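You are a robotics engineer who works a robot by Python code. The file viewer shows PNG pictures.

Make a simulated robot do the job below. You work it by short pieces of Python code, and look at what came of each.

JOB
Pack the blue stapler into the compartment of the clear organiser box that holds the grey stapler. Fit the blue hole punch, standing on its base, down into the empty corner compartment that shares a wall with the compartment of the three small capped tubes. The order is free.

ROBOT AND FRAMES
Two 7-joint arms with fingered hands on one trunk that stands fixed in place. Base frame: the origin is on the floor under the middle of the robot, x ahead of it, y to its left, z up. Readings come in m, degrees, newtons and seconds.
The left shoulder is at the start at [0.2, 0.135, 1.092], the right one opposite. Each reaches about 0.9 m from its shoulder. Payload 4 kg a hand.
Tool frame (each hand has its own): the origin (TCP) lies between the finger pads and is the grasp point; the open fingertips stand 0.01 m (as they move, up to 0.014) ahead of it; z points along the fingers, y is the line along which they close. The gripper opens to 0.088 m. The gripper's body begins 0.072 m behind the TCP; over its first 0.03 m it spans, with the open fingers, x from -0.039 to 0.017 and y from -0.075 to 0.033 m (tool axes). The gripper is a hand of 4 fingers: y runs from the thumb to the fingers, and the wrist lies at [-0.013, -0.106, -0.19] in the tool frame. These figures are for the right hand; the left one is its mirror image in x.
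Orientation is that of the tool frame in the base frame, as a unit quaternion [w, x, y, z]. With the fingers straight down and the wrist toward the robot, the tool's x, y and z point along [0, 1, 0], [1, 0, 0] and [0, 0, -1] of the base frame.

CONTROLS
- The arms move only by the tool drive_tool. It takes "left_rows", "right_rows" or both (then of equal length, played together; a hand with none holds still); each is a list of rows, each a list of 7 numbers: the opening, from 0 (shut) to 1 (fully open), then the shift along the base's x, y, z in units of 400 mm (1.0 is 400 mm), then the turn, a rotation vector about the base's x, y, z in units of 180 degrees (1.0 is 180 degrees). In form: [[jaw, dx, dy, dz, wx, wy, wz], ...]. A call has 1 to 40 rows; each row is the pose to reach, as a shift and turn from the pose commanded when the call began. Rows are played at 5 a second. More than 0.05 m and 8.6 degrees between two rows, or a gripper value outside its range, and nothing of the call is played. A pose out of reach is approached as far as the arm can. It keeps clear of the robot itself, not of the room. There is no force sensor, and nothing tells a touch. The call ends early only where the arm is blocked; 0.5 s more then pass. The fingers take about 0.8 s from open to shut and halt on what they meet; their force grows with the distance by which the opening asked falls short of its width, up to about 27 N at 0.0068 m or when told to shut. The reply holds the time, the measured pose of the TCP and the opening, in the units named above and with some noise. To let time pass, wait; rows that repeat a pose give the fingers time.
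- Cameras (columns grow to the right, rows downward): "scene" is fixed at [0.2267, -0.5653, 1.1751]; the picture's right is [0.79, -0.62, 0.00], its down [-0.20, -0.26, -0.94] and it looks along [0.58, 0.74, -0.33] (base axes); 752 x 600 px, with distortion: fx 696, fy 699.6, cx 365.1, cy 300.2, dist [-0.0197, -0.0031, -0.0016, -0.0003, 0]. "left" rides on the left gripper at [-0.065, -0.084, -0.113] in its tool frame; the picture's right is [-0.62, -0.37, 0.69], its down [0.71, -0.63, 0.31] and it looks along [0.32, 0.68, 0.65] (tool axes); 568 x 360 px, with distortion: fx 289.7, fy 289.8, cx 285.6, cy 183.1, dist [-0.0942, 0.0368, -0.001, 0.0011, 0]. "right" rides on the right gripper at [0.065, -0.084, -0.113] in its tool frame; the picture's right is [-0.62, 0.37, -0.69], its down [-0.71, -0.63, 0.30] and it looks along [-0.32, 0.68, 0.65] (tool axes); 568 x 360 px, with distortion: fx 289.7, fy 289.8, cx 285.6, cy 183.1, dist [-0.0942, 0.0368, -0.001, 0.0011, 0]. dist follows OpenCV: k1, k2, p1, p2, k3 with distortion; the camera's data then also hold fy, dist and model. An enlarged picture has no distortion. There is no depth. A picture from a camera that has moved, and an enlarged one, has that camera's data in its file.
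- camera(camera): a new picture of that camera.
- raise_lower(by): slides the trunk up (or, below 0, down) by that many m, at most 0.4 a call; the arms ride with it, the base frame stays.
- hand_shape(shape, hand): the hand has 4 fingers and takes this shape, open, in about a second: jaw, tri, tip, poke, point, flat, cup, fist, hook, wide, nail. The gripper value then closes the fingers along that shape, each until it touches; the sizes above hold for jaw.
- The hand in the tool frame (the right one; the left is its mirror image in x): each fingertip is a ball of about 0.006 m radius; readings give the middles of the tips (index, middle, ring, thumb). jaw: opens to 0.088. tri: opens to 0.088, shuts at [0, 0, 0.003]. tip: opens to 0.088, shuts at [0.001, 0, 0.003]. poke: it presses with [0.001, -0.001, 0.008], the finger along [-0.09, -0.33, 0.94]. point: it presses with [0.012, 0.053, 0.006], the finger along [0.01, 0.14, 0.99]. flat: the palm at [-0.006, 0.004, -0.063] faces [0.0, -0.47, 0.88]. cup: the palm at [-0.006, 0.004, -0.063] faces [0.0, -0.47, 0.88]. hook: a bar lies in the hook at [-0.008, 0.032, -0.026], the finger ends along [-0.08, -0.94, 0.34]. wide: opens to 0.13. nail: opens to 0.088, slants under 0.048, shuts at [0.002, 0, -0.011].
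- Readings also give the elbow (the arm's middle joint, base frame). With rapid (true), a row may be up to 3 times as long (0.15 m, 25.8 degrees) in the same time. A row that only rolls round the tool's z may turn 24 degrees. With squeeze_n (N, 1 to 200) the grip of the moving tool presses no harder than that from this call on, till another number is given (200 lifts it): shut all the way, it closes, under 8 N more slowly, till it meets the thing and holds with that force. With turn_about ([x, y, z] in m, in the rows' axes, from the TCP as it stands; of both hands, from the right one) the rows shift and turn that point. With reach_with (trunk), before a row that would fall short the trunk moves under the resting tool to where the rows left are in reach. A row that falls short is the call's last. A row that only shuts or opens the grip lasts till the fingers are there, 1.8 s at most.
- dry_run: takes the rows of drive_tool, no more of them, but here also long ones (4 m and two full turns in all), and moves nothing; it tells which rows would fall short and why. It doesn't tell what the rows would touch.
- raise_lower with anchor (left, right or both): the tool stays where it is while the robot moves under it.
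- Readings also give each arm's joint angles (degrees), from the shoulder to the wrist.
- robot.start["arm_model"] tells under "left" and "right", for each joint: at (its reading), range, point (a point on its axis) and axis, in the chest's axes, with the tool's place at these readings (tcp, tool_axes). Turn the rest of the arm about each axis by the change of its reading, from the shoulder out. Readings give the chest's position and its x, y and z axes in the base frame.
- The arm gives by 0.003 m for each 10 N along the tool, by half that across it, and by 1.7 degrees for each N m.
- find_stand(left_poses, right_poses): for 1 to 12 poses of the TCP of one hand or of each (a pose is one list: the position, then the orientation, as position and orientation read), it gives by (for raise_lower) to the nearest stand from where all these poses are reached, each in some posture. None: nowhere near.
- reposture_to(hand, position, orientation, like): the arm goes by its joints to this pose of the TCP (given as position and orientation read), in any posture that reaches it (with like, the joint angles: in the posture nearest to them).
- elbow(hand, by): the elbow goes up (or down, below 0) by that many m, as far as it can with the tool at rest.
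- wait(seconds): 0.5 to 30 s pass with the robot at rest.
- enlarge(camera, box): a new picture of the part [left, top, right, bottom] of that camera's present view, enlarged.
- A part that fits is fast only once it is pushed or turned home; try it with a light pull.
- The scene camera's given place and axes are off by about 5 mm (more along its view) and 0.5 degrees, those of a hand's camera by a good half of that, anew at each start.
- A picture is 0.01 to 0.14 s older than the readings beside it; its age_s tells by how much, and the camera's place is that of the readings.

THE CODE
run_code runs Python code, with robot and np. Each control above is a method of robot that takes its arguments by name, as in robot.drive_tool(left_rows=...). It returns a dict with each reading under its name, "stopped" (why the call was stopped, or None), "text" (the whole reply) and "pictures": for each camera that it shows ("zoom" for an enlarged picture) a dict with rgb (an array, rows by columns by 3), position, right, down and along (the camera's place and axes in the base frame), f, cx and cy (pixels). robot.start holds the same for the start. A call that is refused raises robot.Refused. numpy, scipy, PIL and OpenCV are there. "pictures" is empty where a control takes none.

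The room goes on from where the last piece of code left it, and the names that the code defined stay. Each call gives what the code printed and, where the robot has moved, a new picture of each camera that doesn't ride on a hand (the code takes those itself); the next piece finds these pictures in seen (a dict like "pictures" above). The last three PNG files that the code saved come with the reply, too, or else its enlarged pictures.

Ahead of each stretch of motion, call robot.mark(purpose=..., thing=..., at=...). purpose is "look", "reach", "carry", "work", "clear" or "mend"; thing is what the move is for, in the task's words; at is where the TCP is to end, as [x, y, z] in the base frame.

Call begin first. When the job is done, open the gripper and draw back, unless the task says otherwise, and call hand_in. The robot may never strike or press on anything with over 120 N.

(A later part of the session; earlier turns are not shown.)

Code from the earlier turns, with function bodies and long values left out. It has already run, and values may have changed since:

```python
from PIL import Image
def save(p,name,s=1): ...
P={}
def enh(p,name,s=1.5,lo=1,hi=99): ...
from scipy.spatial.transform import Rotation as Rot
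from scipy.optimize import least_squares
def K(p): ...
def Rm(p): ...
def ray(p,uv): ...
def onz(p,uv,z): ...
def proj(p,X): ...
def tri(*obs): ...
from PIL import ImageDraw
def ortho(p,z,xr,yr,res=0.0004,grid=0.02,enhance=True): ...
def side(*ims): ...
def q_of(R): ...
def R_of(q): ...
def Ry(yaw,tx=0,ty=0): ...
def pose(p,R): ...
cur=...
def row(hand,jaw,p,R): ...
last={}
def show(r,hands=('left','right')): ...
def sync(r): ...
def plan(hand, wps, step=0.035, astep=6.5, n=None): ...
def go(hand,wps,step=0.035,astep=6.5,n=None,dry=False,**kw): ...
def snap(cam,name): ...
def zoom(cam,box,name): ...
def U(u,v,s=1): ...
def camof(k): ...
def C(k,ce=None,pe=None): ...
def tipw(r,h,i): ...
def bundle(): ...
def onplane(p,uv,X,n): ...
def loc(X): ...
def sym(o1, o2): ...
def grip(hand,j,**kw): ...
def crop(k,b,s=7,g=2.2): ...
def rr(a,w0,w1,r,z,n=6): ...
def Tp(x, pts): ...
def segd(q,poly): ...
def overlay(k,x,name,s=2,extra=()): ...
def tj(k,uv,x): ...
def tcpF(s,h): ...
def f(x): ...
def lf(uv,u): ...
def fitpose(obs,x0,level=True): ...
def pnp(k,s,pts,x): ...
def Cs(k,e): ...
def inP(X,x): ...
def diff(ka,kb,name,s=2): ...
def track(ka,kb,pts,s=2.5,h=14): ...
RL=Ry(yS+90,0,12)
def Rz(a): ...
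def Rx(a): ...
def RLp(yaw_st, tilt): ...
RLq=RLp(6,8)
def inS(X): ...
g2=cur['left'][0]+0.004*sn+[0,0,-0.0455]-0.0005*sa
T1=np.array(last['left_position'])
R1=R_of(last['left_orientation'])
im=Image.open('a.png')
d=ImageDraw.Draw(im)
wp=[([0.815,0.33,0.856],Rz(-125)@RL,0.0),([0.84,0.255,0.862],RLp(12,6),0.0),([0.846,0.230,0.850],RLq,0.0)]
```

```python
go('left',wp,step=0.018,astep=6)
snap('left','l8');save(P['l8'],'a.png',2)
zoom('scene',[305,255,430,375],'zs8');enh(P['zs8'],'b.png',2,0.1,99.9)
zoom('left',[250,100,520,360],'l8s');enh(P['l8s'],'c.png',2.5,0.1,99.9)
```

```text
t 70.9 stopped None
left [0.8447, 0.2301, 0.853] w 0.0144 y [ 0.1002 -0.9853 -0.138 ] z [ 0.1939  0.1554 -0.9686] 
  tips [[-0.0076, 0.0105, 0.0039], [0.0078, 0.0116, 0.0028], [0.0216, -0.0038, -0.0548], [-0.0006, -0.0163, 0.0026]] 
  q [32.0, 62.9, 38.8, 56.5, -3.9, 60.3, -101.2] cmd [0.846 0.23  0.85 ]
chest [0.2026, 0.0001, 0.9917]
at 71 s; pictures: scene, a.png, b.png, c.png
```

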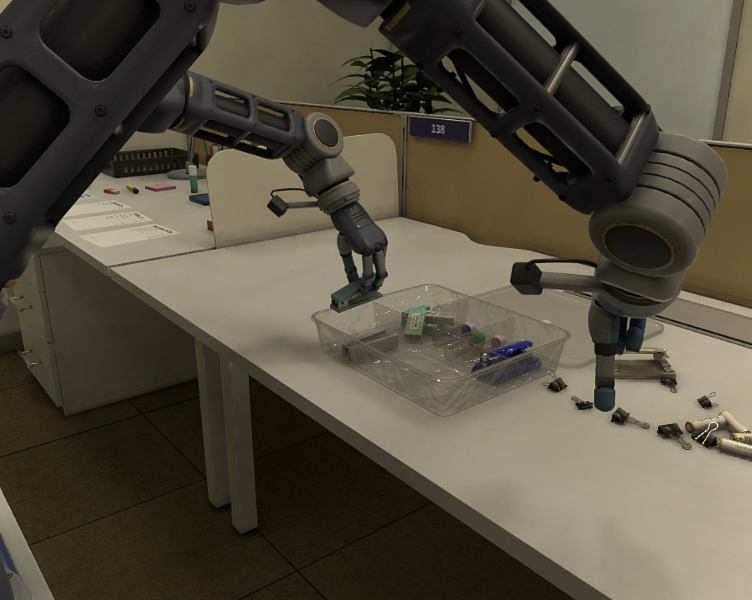

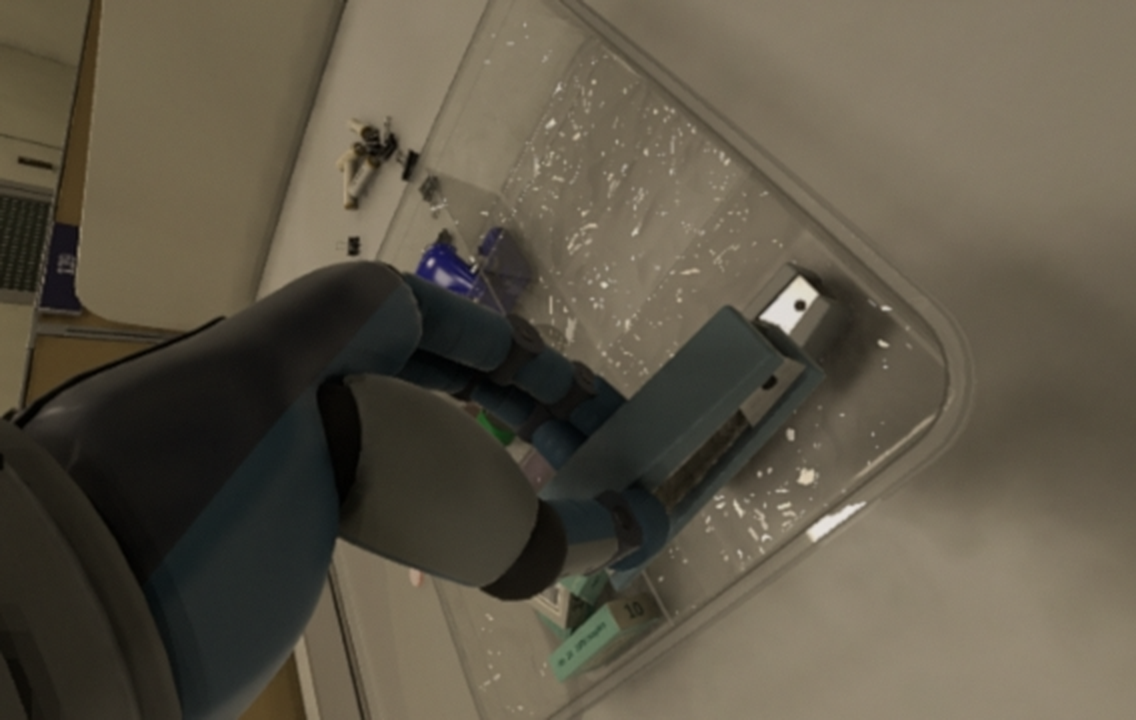

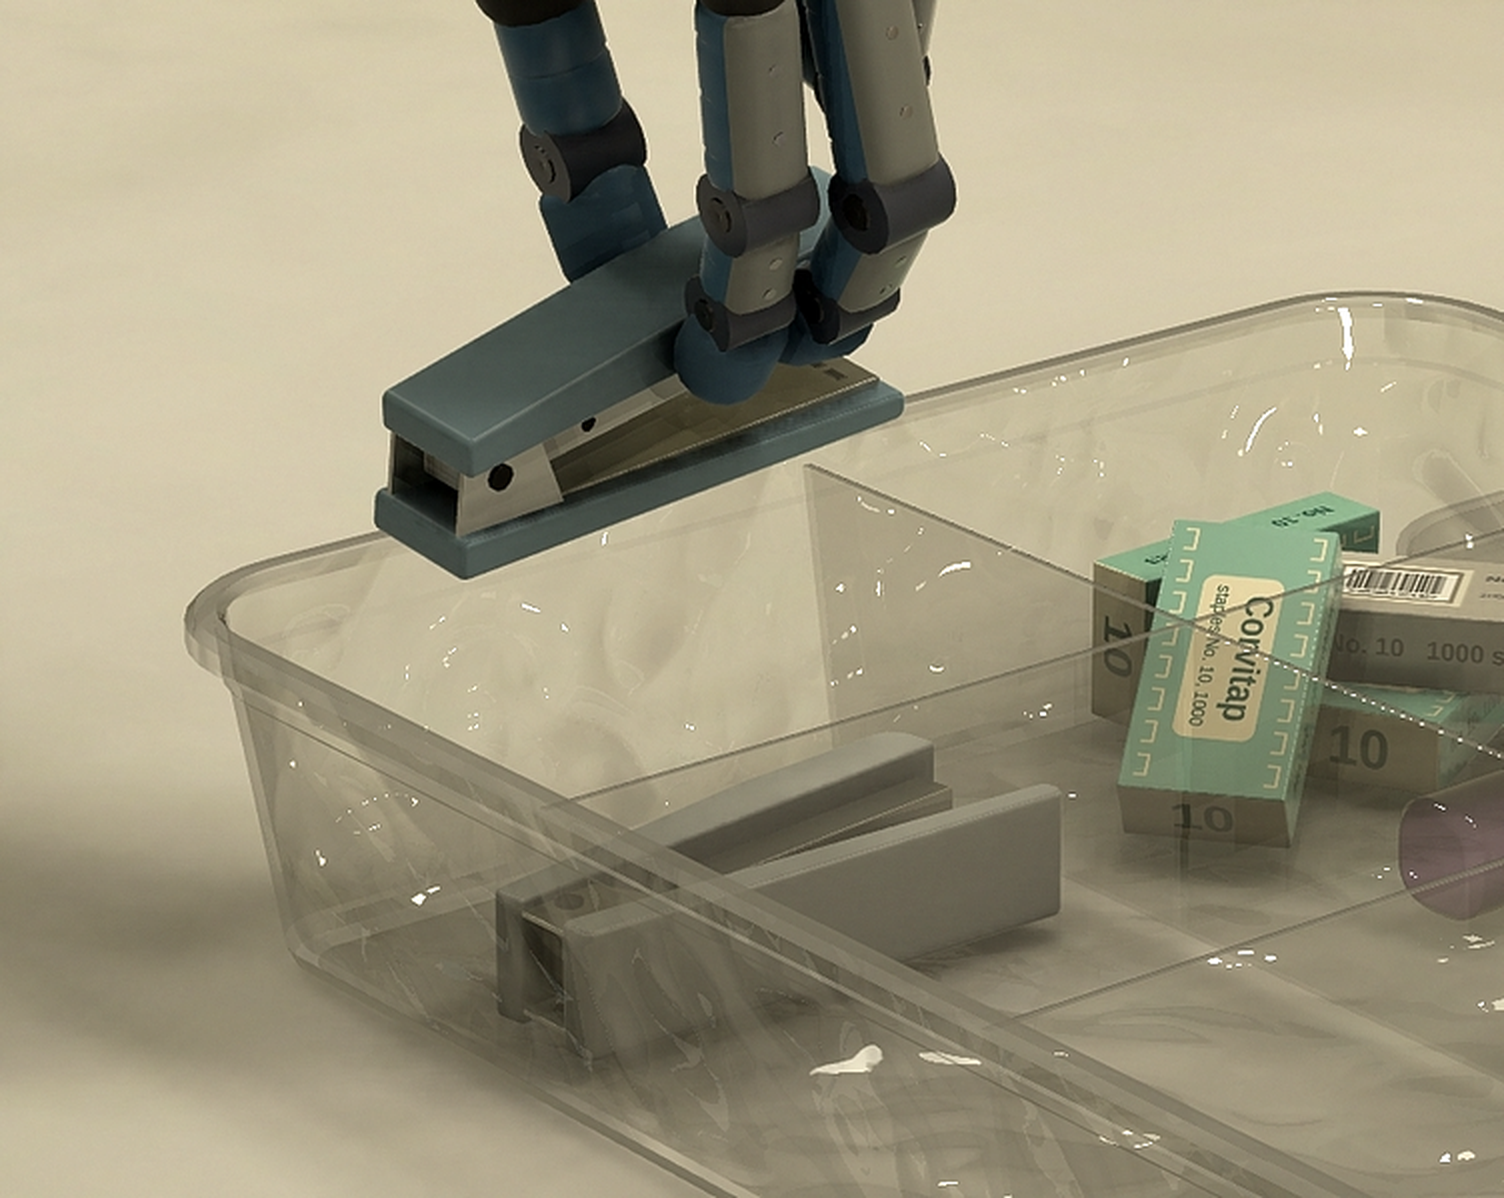

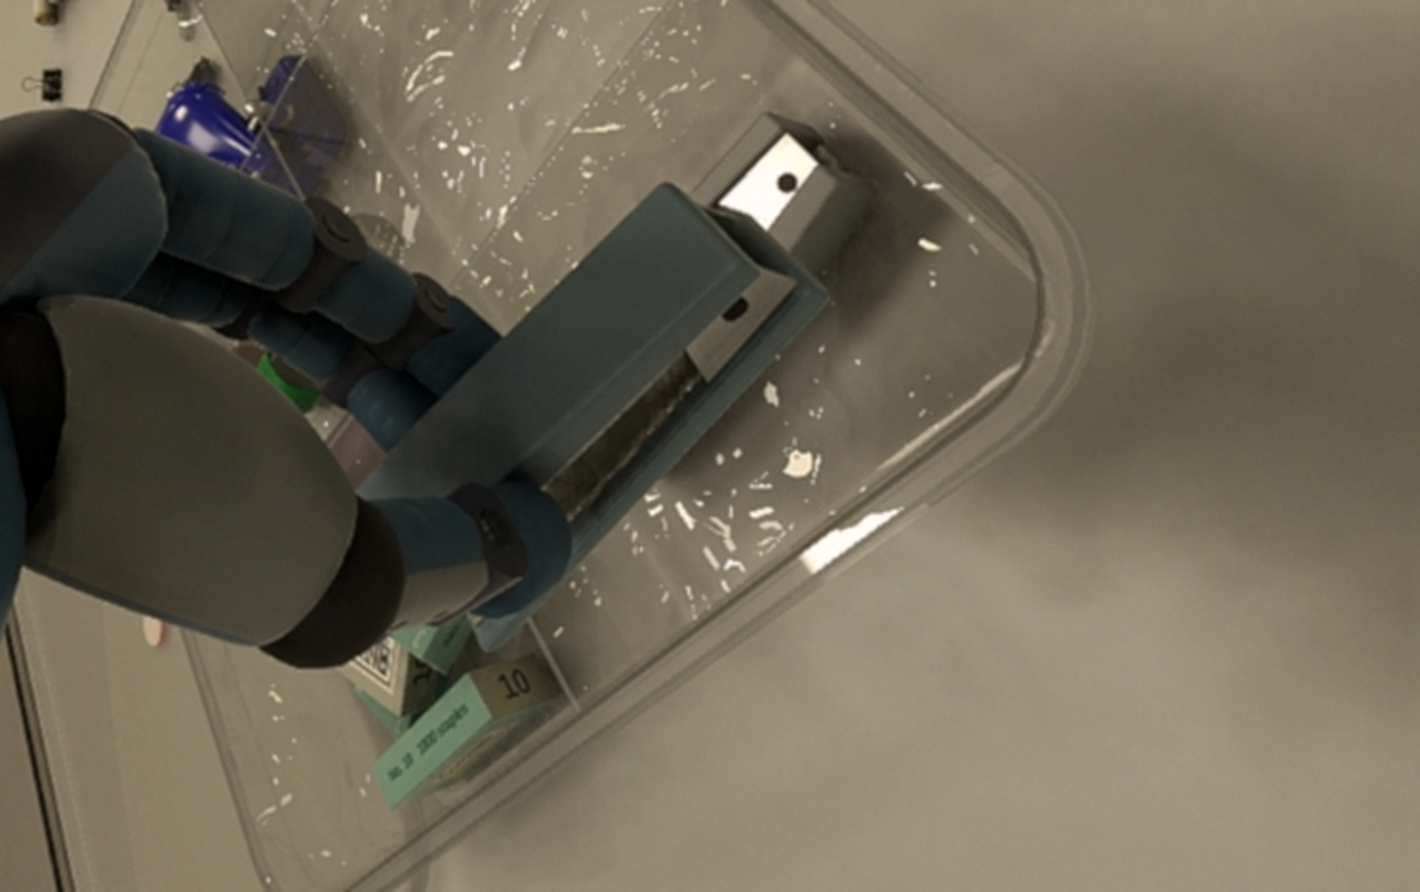

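```python
SM={'cT':(0.0903,-0.0095,0.0215),'cF':(0.0903,0.0095,0.0215),'bT':(0.0905,-0.01,0),'bF':(0.0905,0.01,0),'fF':(0,0.01,0),'fT':(0,-0.01,0),'pF':(0.083,0.0085,0.0135),'pT':(0.083,-0.0085,0.0135)}
def Ts(x,p): return x[:3]+np.atleast_2d(p)@Rot.from_euler('ZYX',x[3:],degrees=True).as_matrix().T
def fitS(obs,x0):
    def f(x):
        out=[]
        for k,s,pts in obs:
            c=C(k)
            for n,uv in pts:
                o,v=ray(c,U(*uv,s));out+=list(np.cross(Ts(x,SM[n])[0]-o,v)*1000)
        return out
    s=least_squares(f,x0,x_scale=[.001]*3+[1]*3);print(s.x,'rms',np.sqrt(np.mean(s.fun**2)*3))
    for n in('bT','bF','fT','fF'): print(n,Ts(s.x,SM[n])[0])
    return s.x
xs=fitS([('zs8',2,[('cT',(388,397)),('cF',(474,440)),('bT',(377,526)),('bF',(466,578)),('fF',(903,415)),('pF',(500,477))]),('l8s',2.5,[('cT',(748,258)),('cF',(667,186)),('bT',(830,297)),('fT',(489,650)),('pT',(735,310))])],[0.885,0.24,0.82,186,0,-8])
print('grey pin',tri((C('zs8'),U(573,900,2)),(C('l8s'),U(787,183,2.5))))
print('grey rear cover top',tri((C('zs8'),U(497,893,2)),(C('l8s'),U(836,177,2.5))))
print('divider end',tri((C('zs8'),U(805,465,2)),(C('l8s'),U(578,709,2.5))))
side(ortho(C('l8'),0.8025,(0.74,0.92),(0.15,0.30),0.00025,0.01),ortho(C('l8'),0.752,(0.74,0.92),(0.15,0.30),0.00025,0.01)).save('a.png')
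```

```text
[  0.8845   0.2403   0.8233 184.879    3.2149  -7.8641] rms 0.8707837445547761
bT [0.7935 0.2425 0.8195]
bF [0.7954 0.2228 0.8168]
fT [0.8836 0.2502 0.8246]
fF [0.8854 0.2305 0.8219]
grey pin (array([0.7986, 0.2019, 0.7711]), array([0.0009, 0.0009]))
grey rear cover top (array([0.7905, 0.2094, 0.772 ]), array([0.0006, 0.0006]))
divider end (array([0.8923, 0.2637, 0.8021]), array([0.0004, 0.0004]))
at 71 s; pictures: a.png
```

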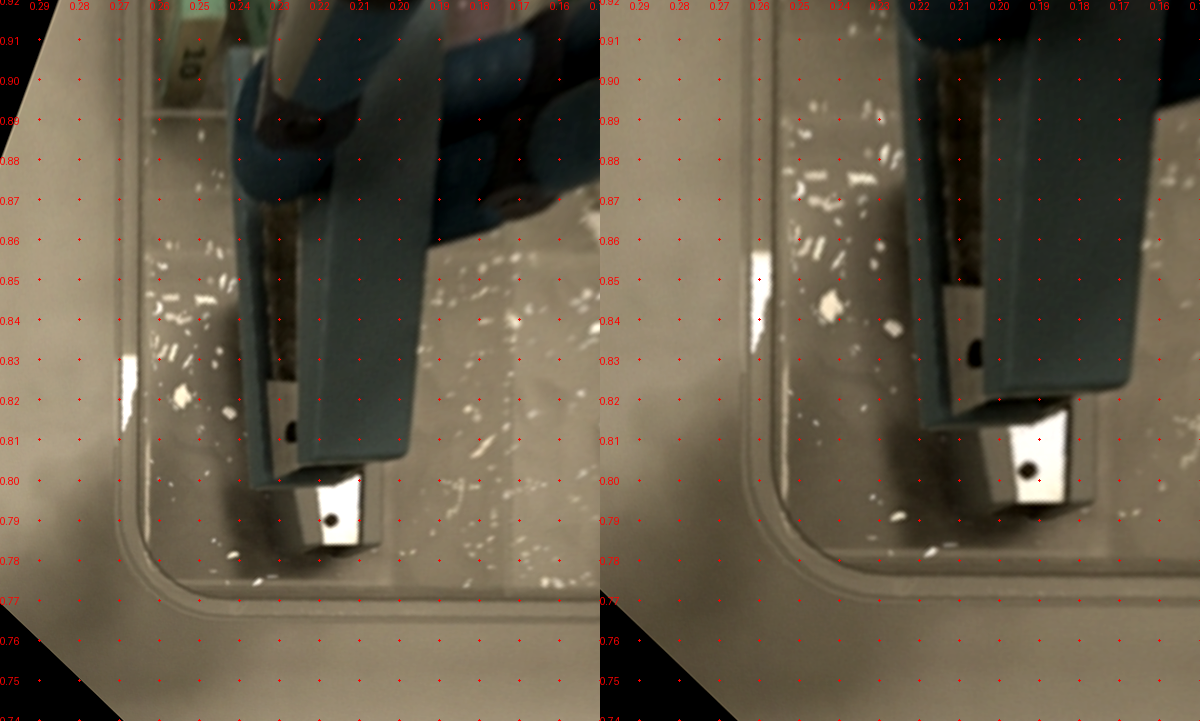

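```python
RLq2=Rot.from_euler('y',3.0,degrees=True).as_matrix()@RLq
robot.mark(purpose='carry',thing='blue stapler',at=[0.8455,0.2295,0.786])
go('left',[([0.8455,0.2295,0.825],RLq2,0.0),([0.8455,0.2295,0.786],RLq2,0.0)],step=0.008)
zoom('scene',[305,275,430,385],'zs9');enh(P['zs9'],'b.png',2,0.1,99.9)
zoom('left',[250,100,520,360],'l9s');enh(P['l9s'],'c.png',2.5,0.1,99.9)
```

```text
t 73.2 stopped None
left [0.8419, 0.2292, 0.7874] w 0.0144 y [ 0.093  -0.9857 -0.1407] z [ 0.1489  0.1535 -0.9769] 
  tips [[-0.0076, 0.0105, 0.0039], [0.0078, 0.0116, 0.0028], [0.0216, -0.0038, -0.0548], [-0.0006, -0.0163, 0.0026]] 
  q [30.5, 69.3, 37.1, 54.3, -5.0, 58.6, -102.2] cmd [0.8455 0.2295 0.786 ]
chest [0.2026, 0.0001, 0.9917]
at 73 s; pictures: scene, b.png, c.png
```

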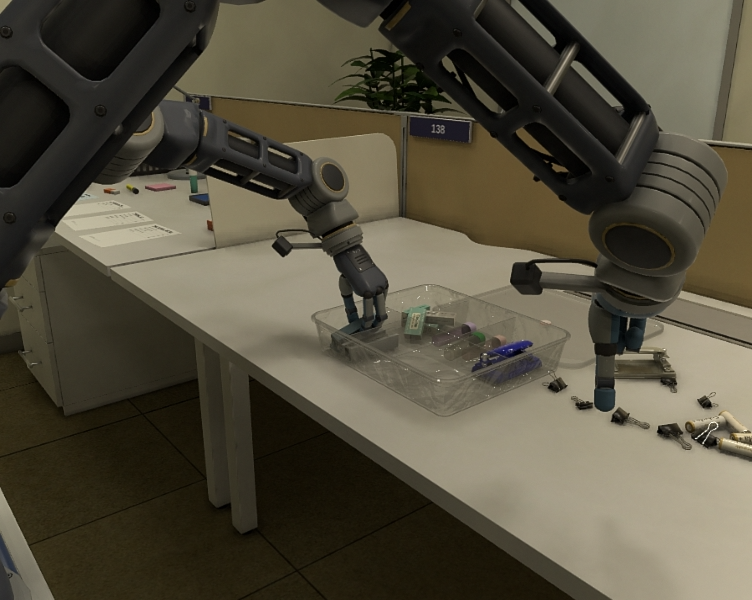

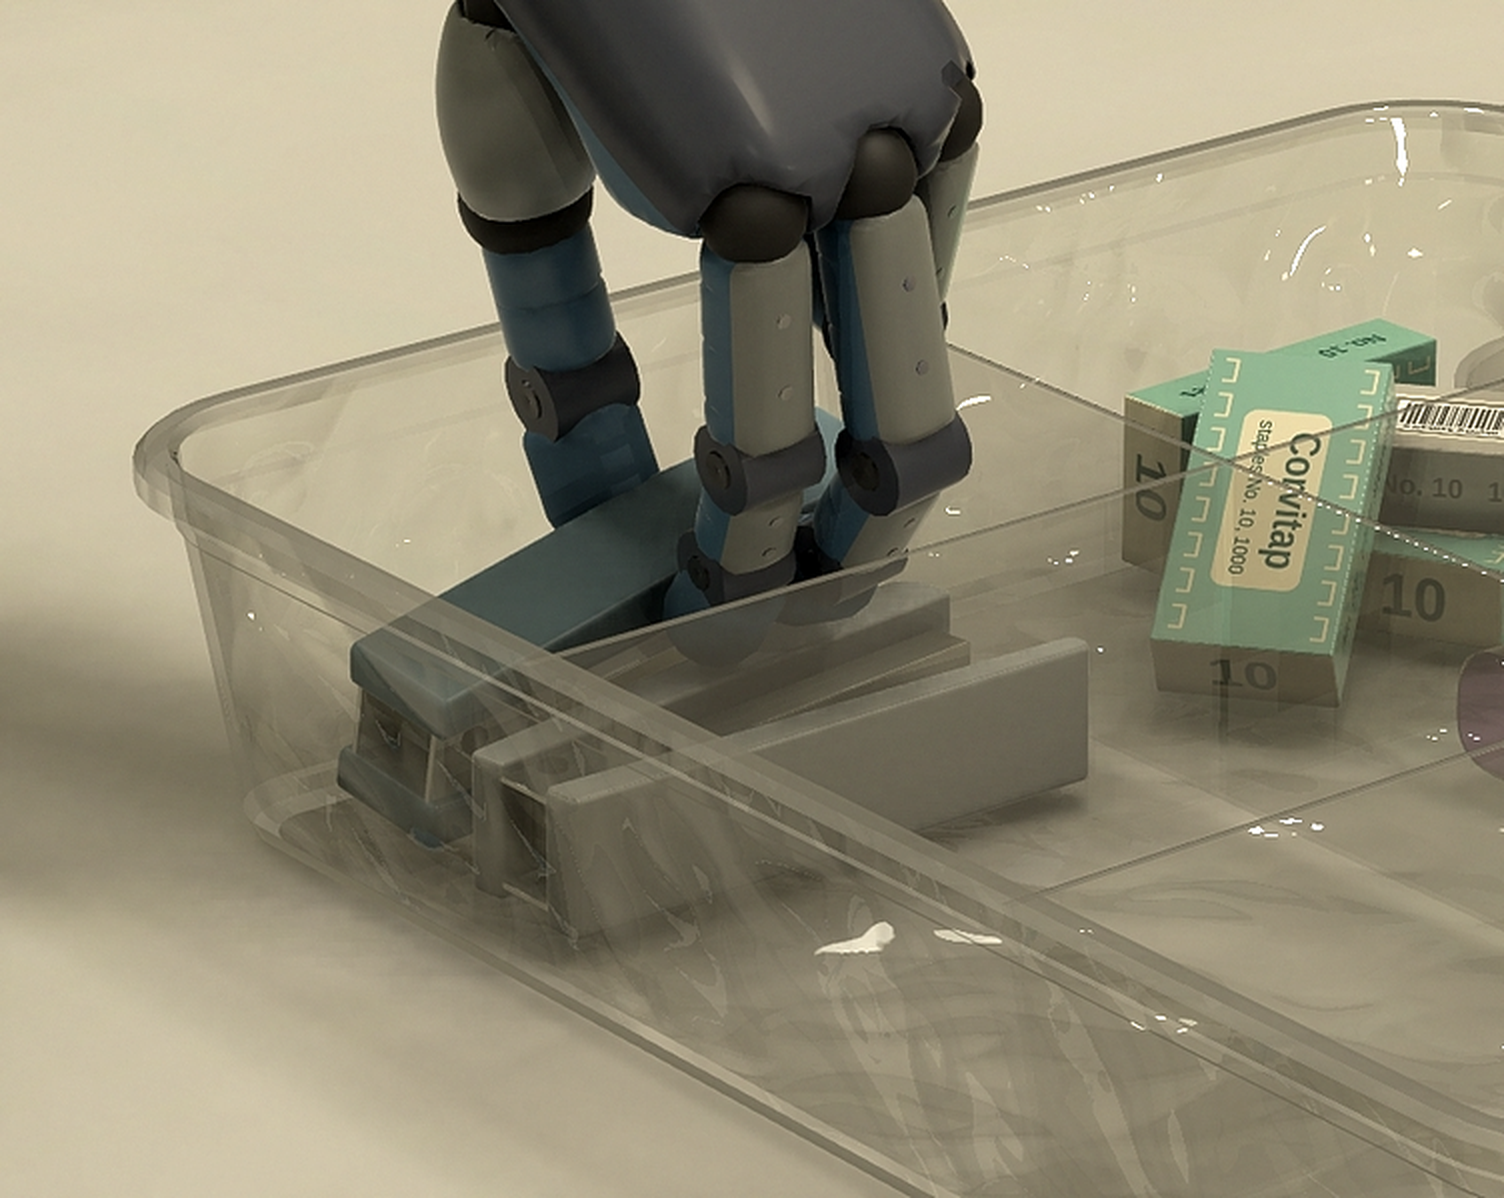

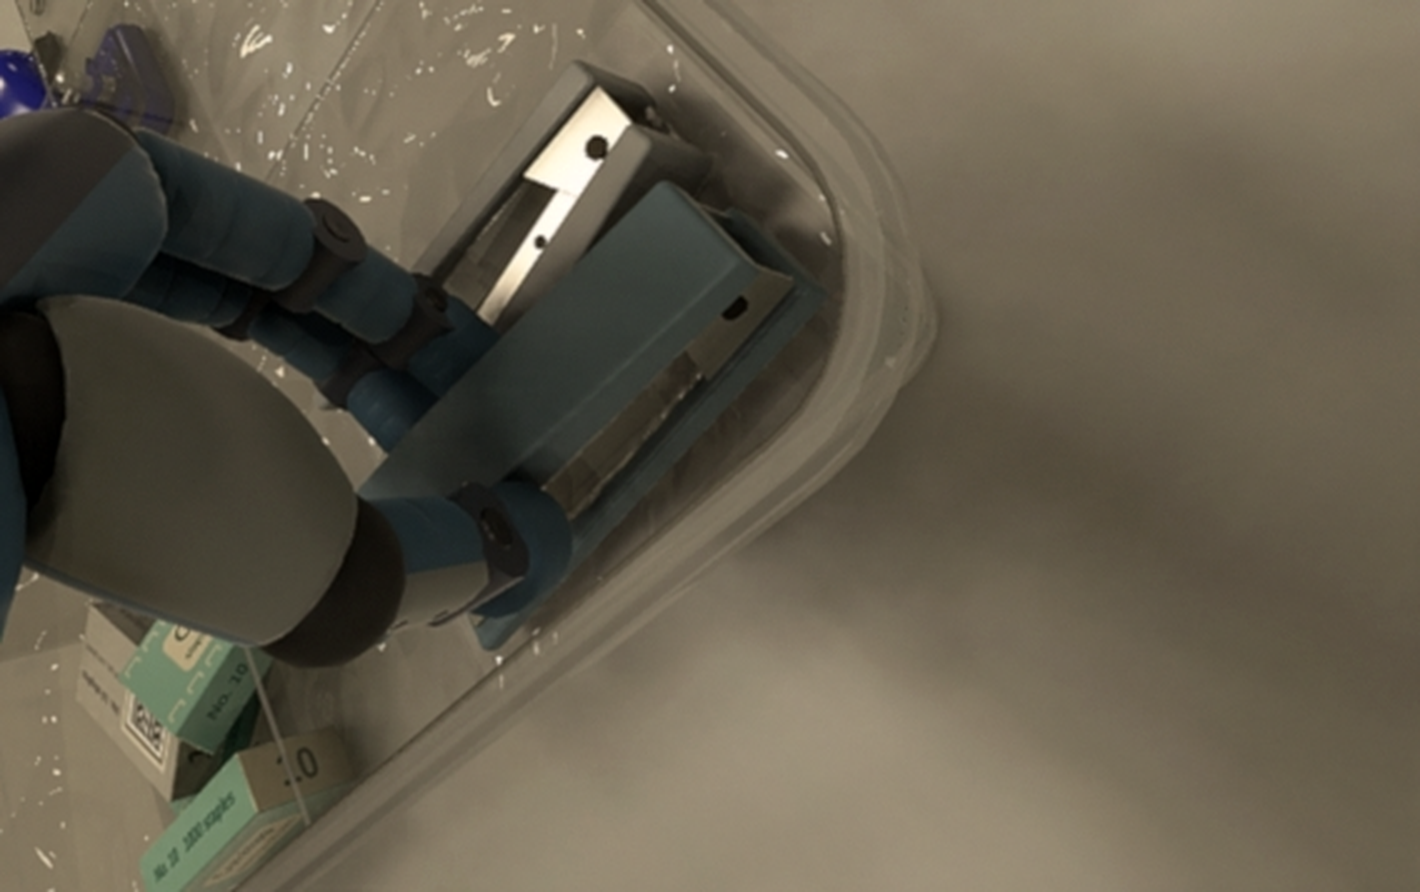

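```python
pq=np.array([0.8465,0.2295,0.7843])
r=robot.drive_tool(left_rows=[row('left',0.0,pq,RLq2),row('left',0.0,pq,RLq2)]);cur['left']=(pq,RLq2)
robot.mark(purpose='clear',thing='blue stapler',at=[0.845,0.228,0.85])
grip('left',0.34)
zoom('left',[250,100,520,360],'l10s');enh(P['l10s'],'a.png',2,0.1,99.9)
go('left',[([0.846,0.229,0.805],RLq2,0.34),([0.843,0.228,0.85],RLq2,0.36)],step=0.014)
zoom('scene',[305,275,430,385],'zs10');enh(P['zs10'],'b.png',1.6,0.1,99.9)
zoom('left',[220,100,520,360],'l11s');enh(P['l11s'],'c.png',2.5,0.1,99.9)
```

```text
t 75.1 stopped None
left [0.8446, 0.228, 0.7845] w 0.0331 y [ 0.0929 -0.9857 -0.1408] z [ 0.147   0.1534 -0.9772] 
  tips [[-0.0064, 0.0242, 0.0033], [0.007, 0.0205, 0.0029], [0.0214, -0.0061, -0.0466], [0.0004, -0.0238, 0.0029]] 
  q [30.2, 69.7, 37.0, 53.8, -5.0, 58.7, -102.2] cmd [0.8465 0.2295 0.7843]
chest [0.2026, 0.0001, 0.9917]
t 76.7 stopped None
left [0.8436, 0.2271, 0.8504] w 0.0315 y [ 0.093  -0.9857 -0.1407] z [ 0.1489  0.1535 -0.9769] 
  tips [[-0.007, 0.0209, 0.0033], [0.0066, 0.022, 0.003], [0.0214, -0.0061, -0.0466], [-0.0004, -0.0225, 0.0025]] 
  q [30.5, 63.8, 37.9, 53.5, -3.9, 63.9, -99.7] cmd [0.843 0.228 0.85 ]
chest [0.2026, 0.0001, 0.9917]
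at 77 s; pictures: scene, a.png, b.png, c.png
```

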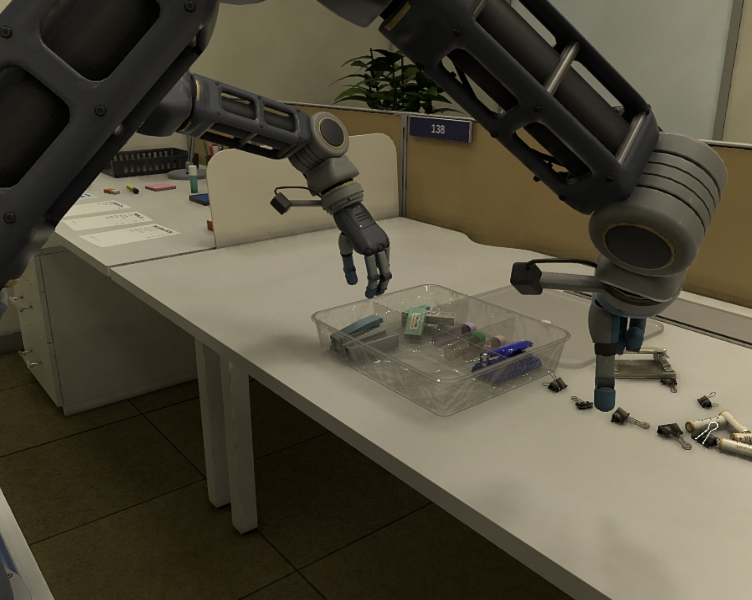

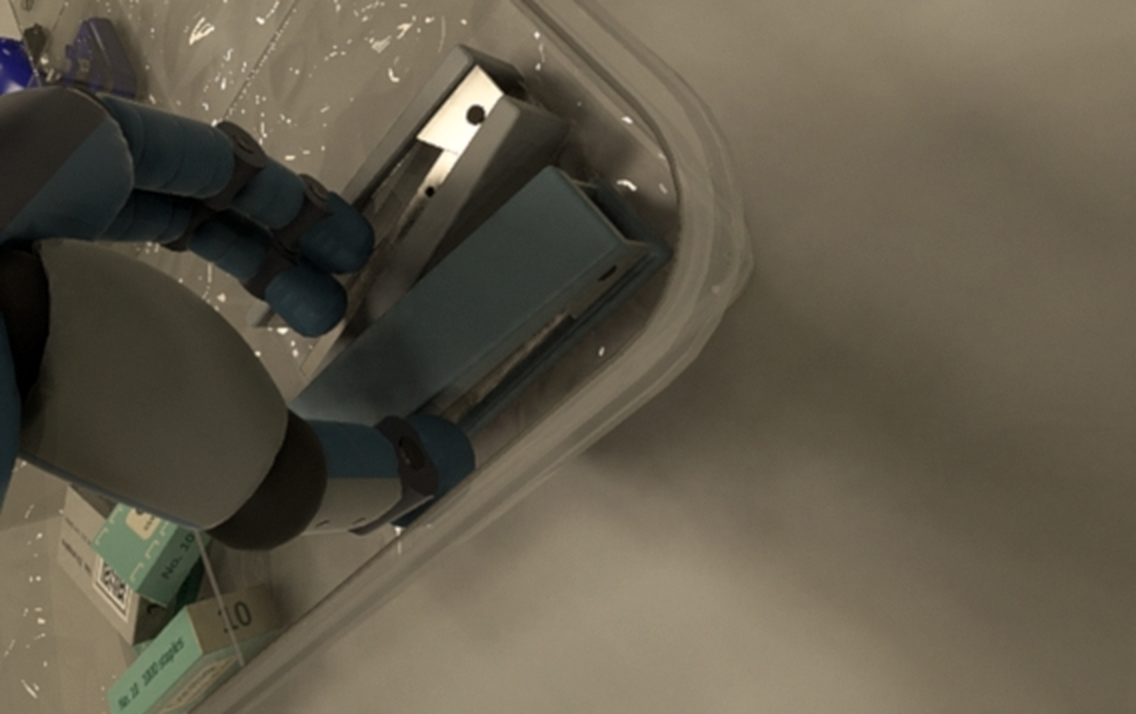

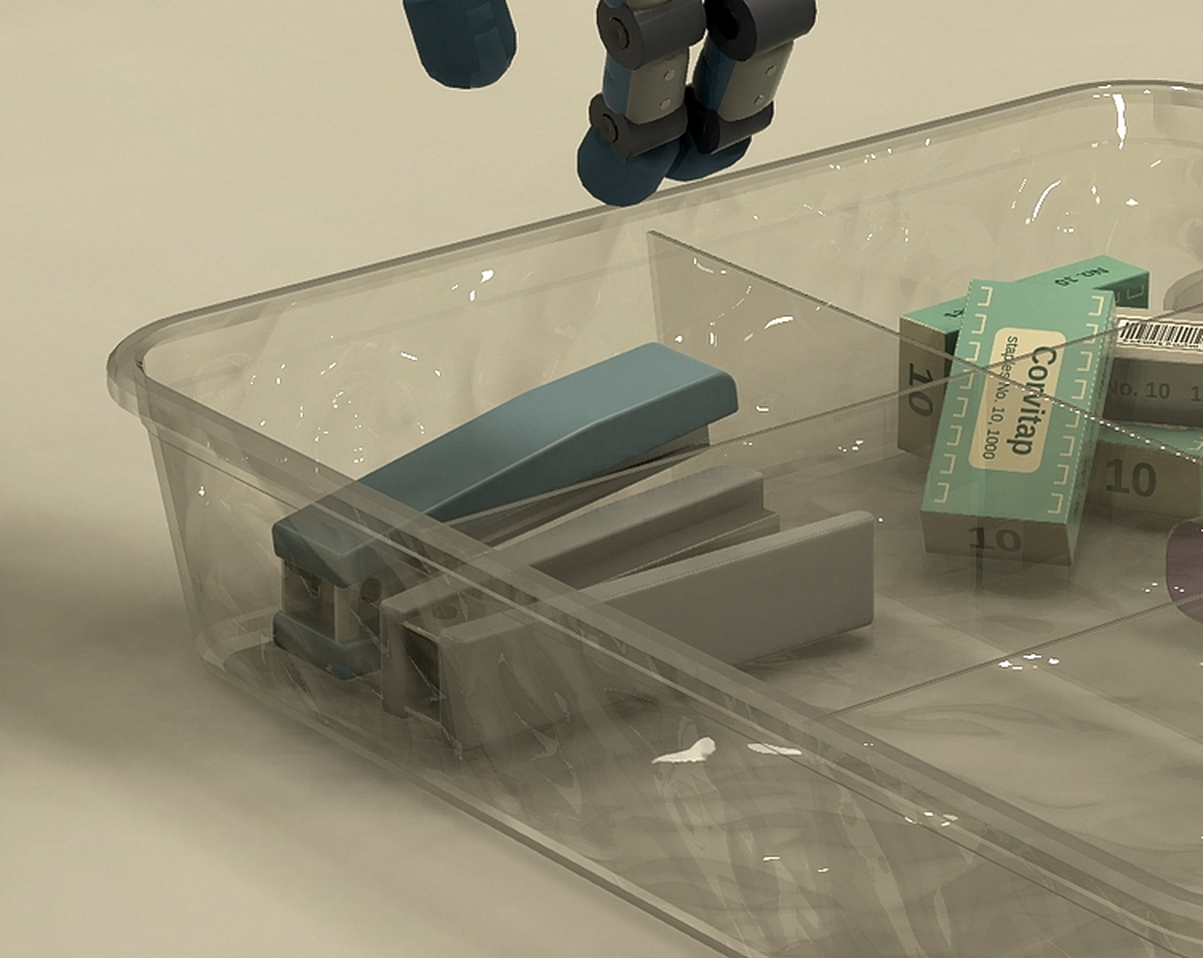

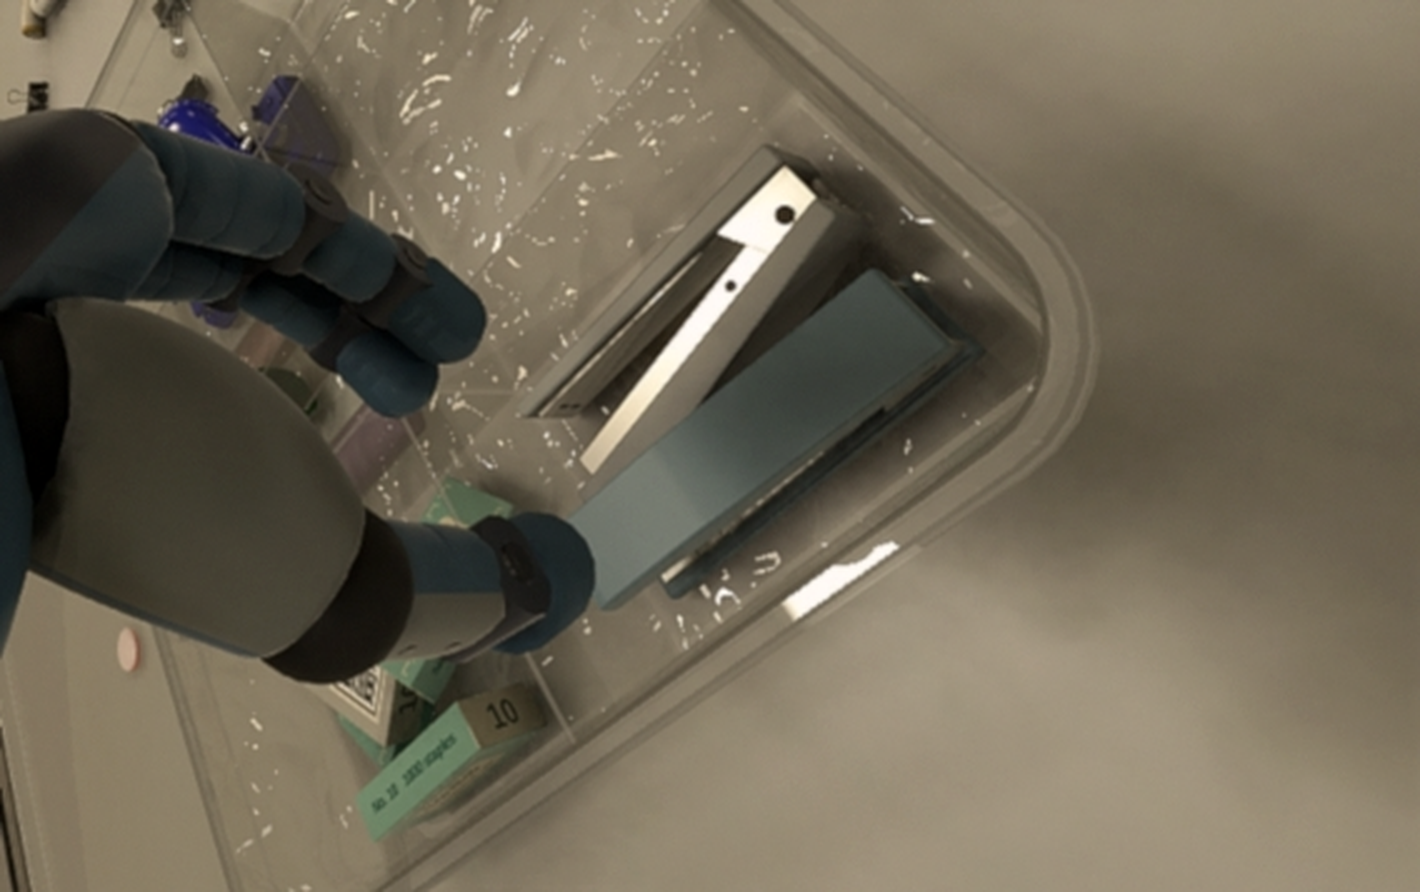

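```python
robot.mark(purpose='clear',thing='blue stapler',at=[0.72,0.34,0.93])
go('left',[([0.80,0.26,0.90],Rz(10)@RLq2,0.7),([0.72,0.34,0.93],Ry(-55,0,6),1.0)])
zoom('scene',[295,255,595,435],'zend');enh(P['zend'],'a.png',2)
diff('zbox','zend','b.png')
snap('scene','send');diff('s0','send','c.png')
```

```text
t 78.5 stopped None
left [0.7191, 0.3397, 0.9321] w 0.087 y [ 0.5696 -0.8219  0.0024] z [ 0.0902  0.0596 -0.9941] 
  tips [[-0.0071, 0.0487, 0.0014], [0.0065, 0.0504, 0.0041], [0.0214, -0.0061, -0.0466], [-0.0003, -0.05, 0.0012]] 
  q [58.8, 42.8, 42.0, 85.8, 12.0, 49.4, -92.3] cmd [0.72 0.34 0.93]
chest [0.2024, 0.0001, 0.9918]
at 78 s; pictures: scene, a.png, b.png, c.png
```

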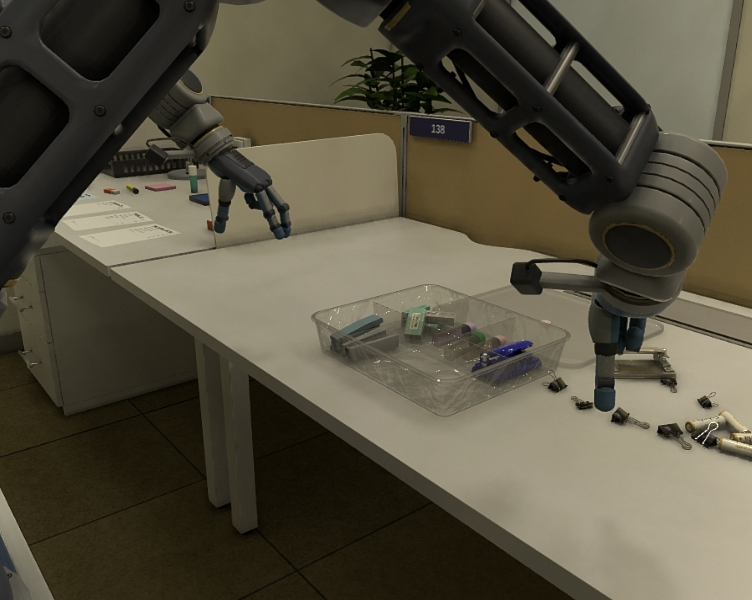

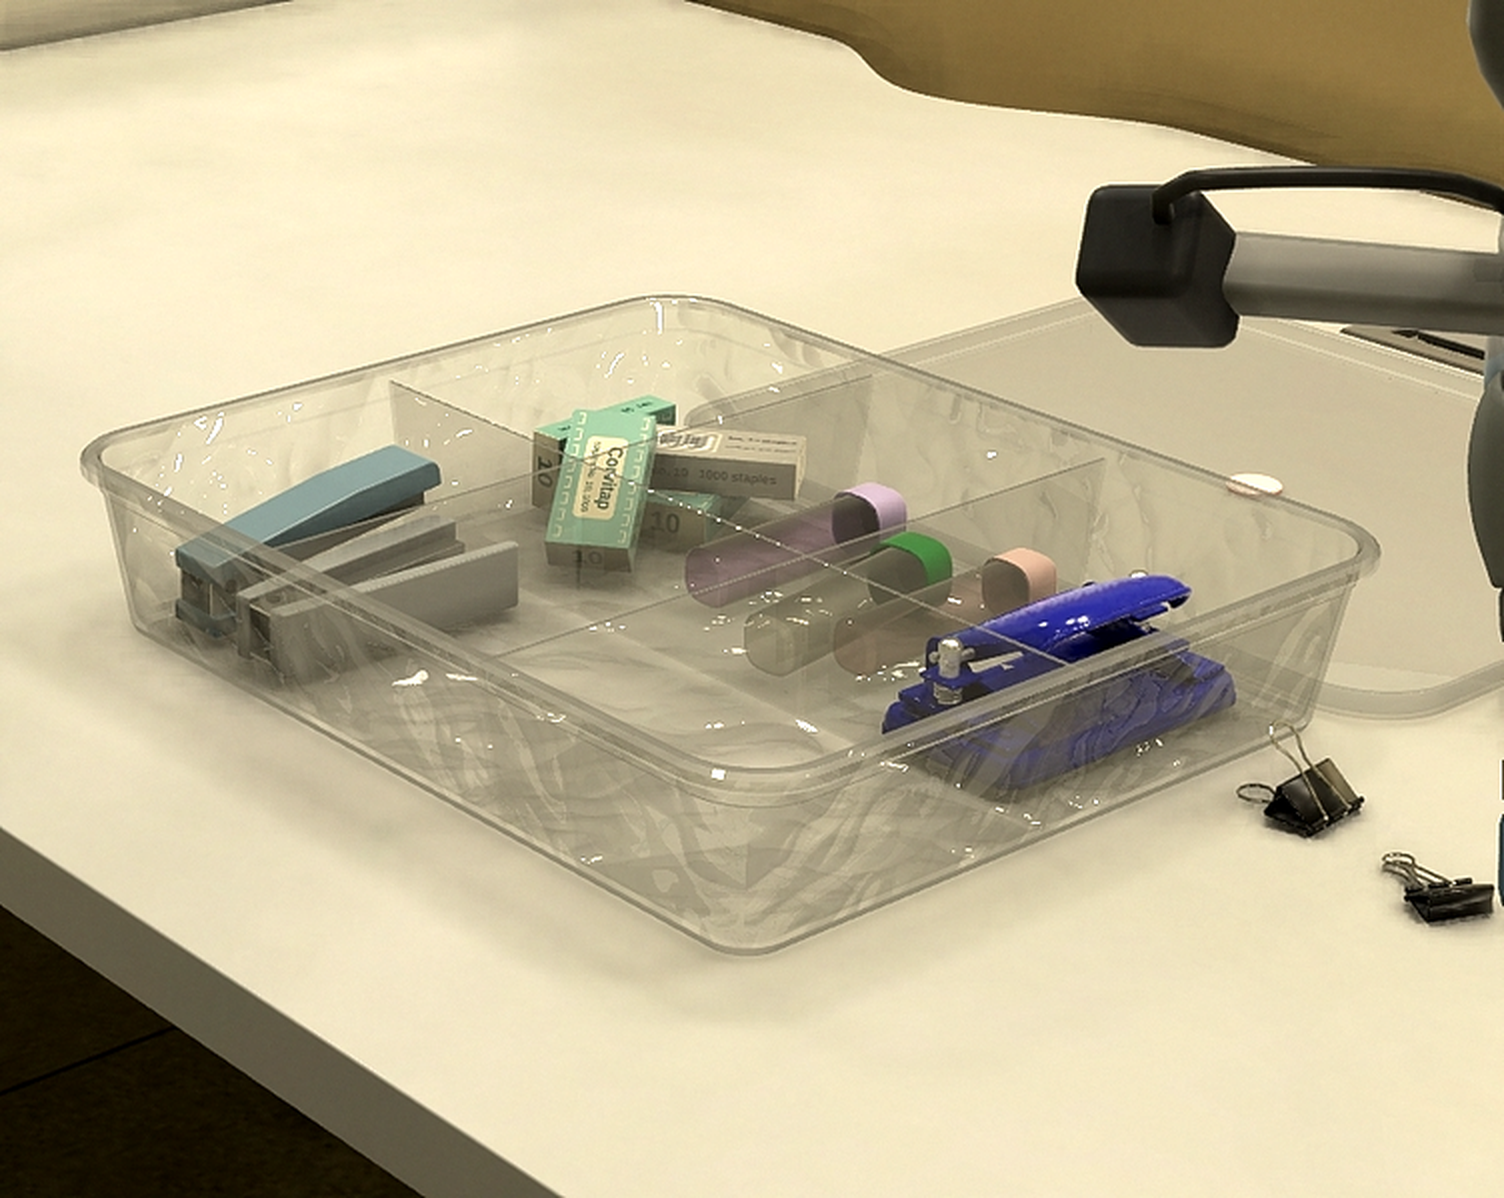

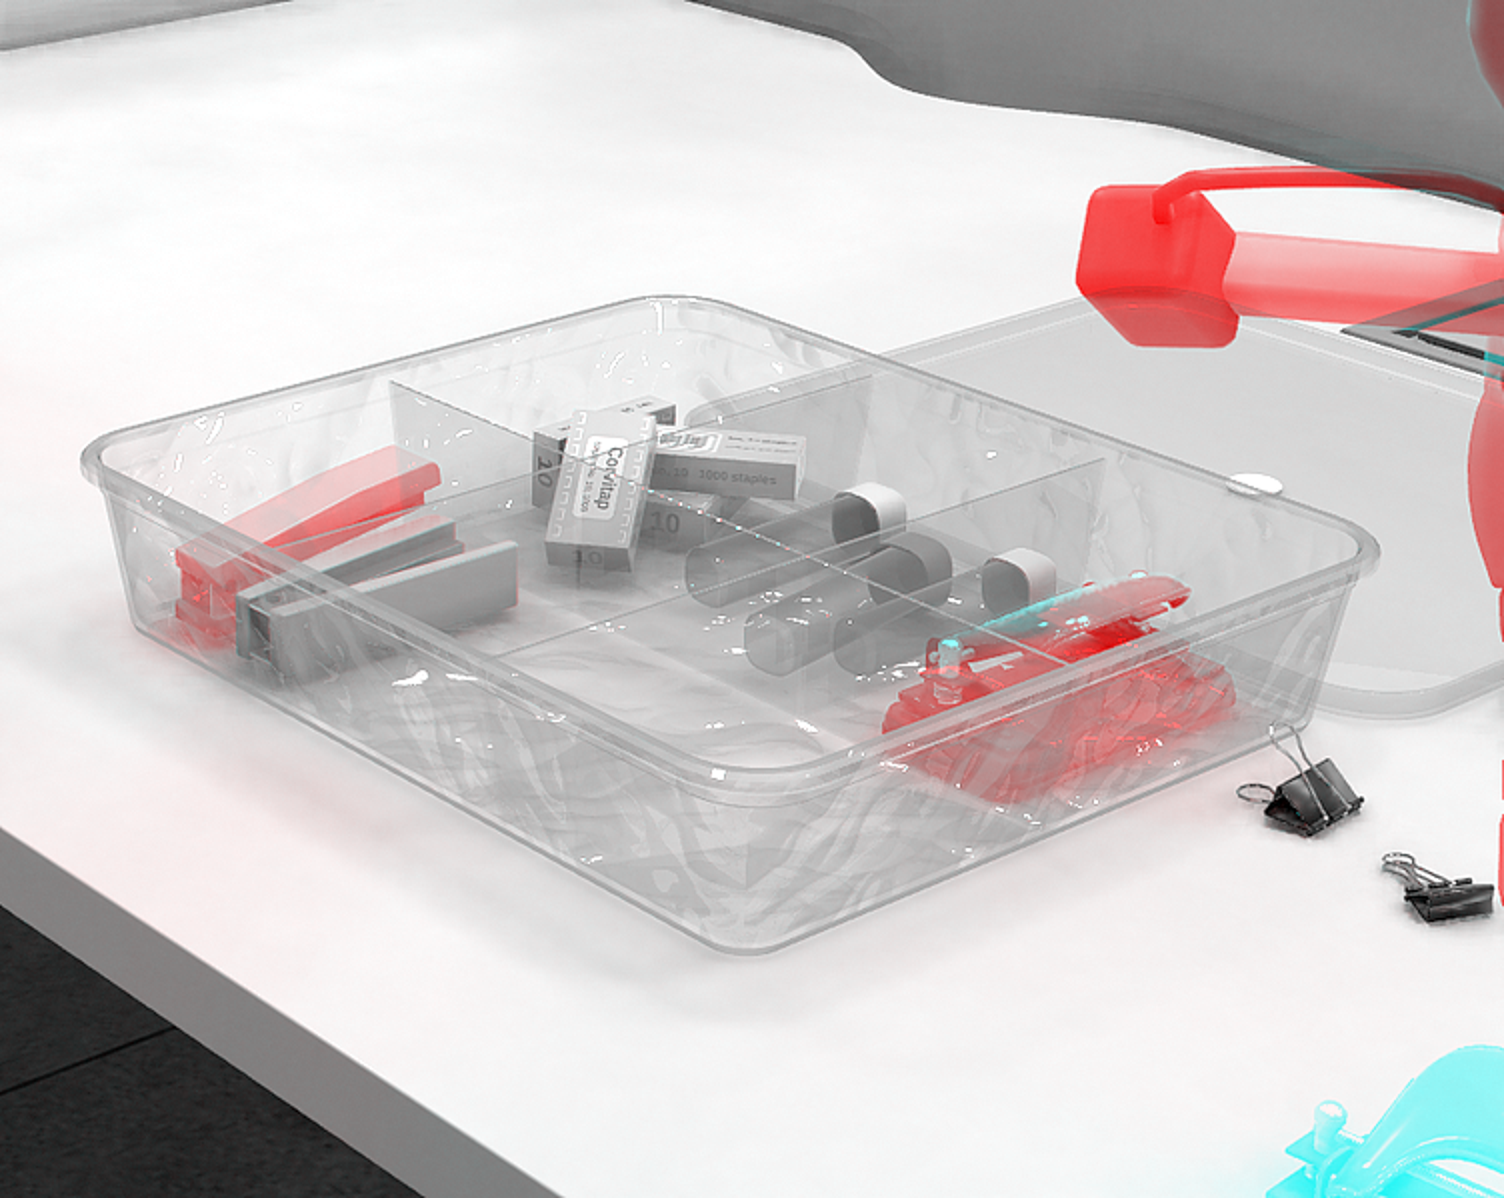

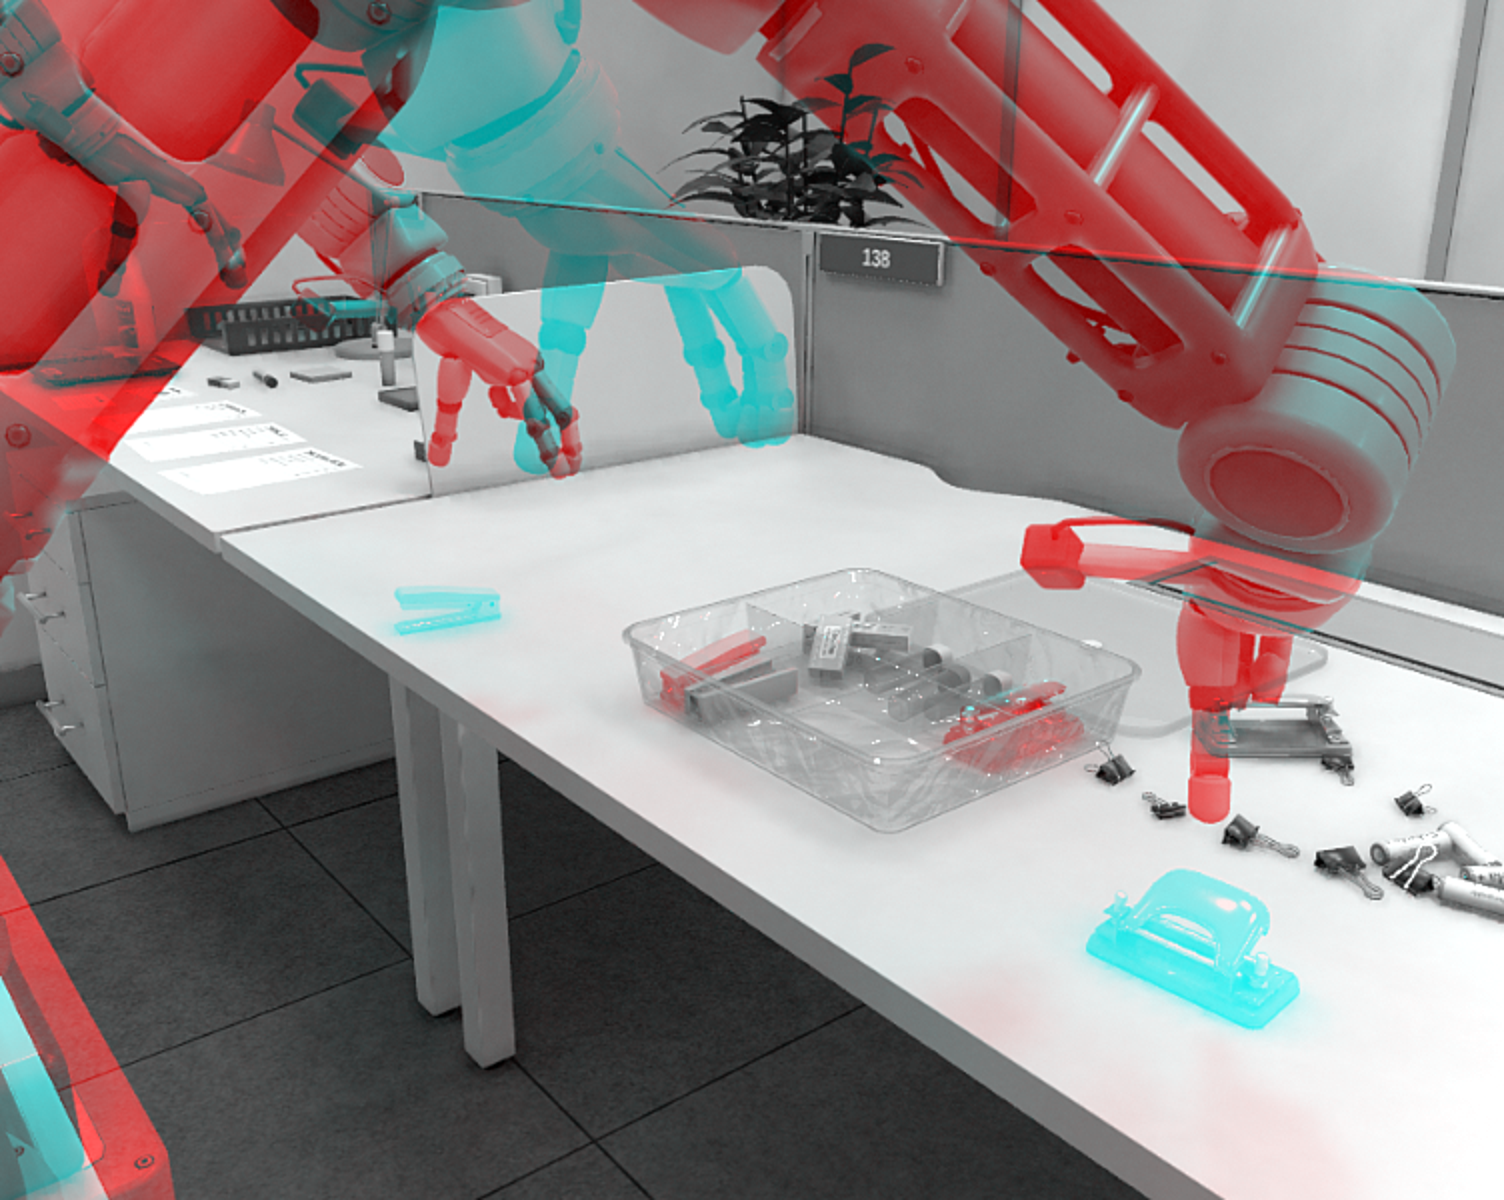

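Request:
hand_in()

```text
Handed in.
```

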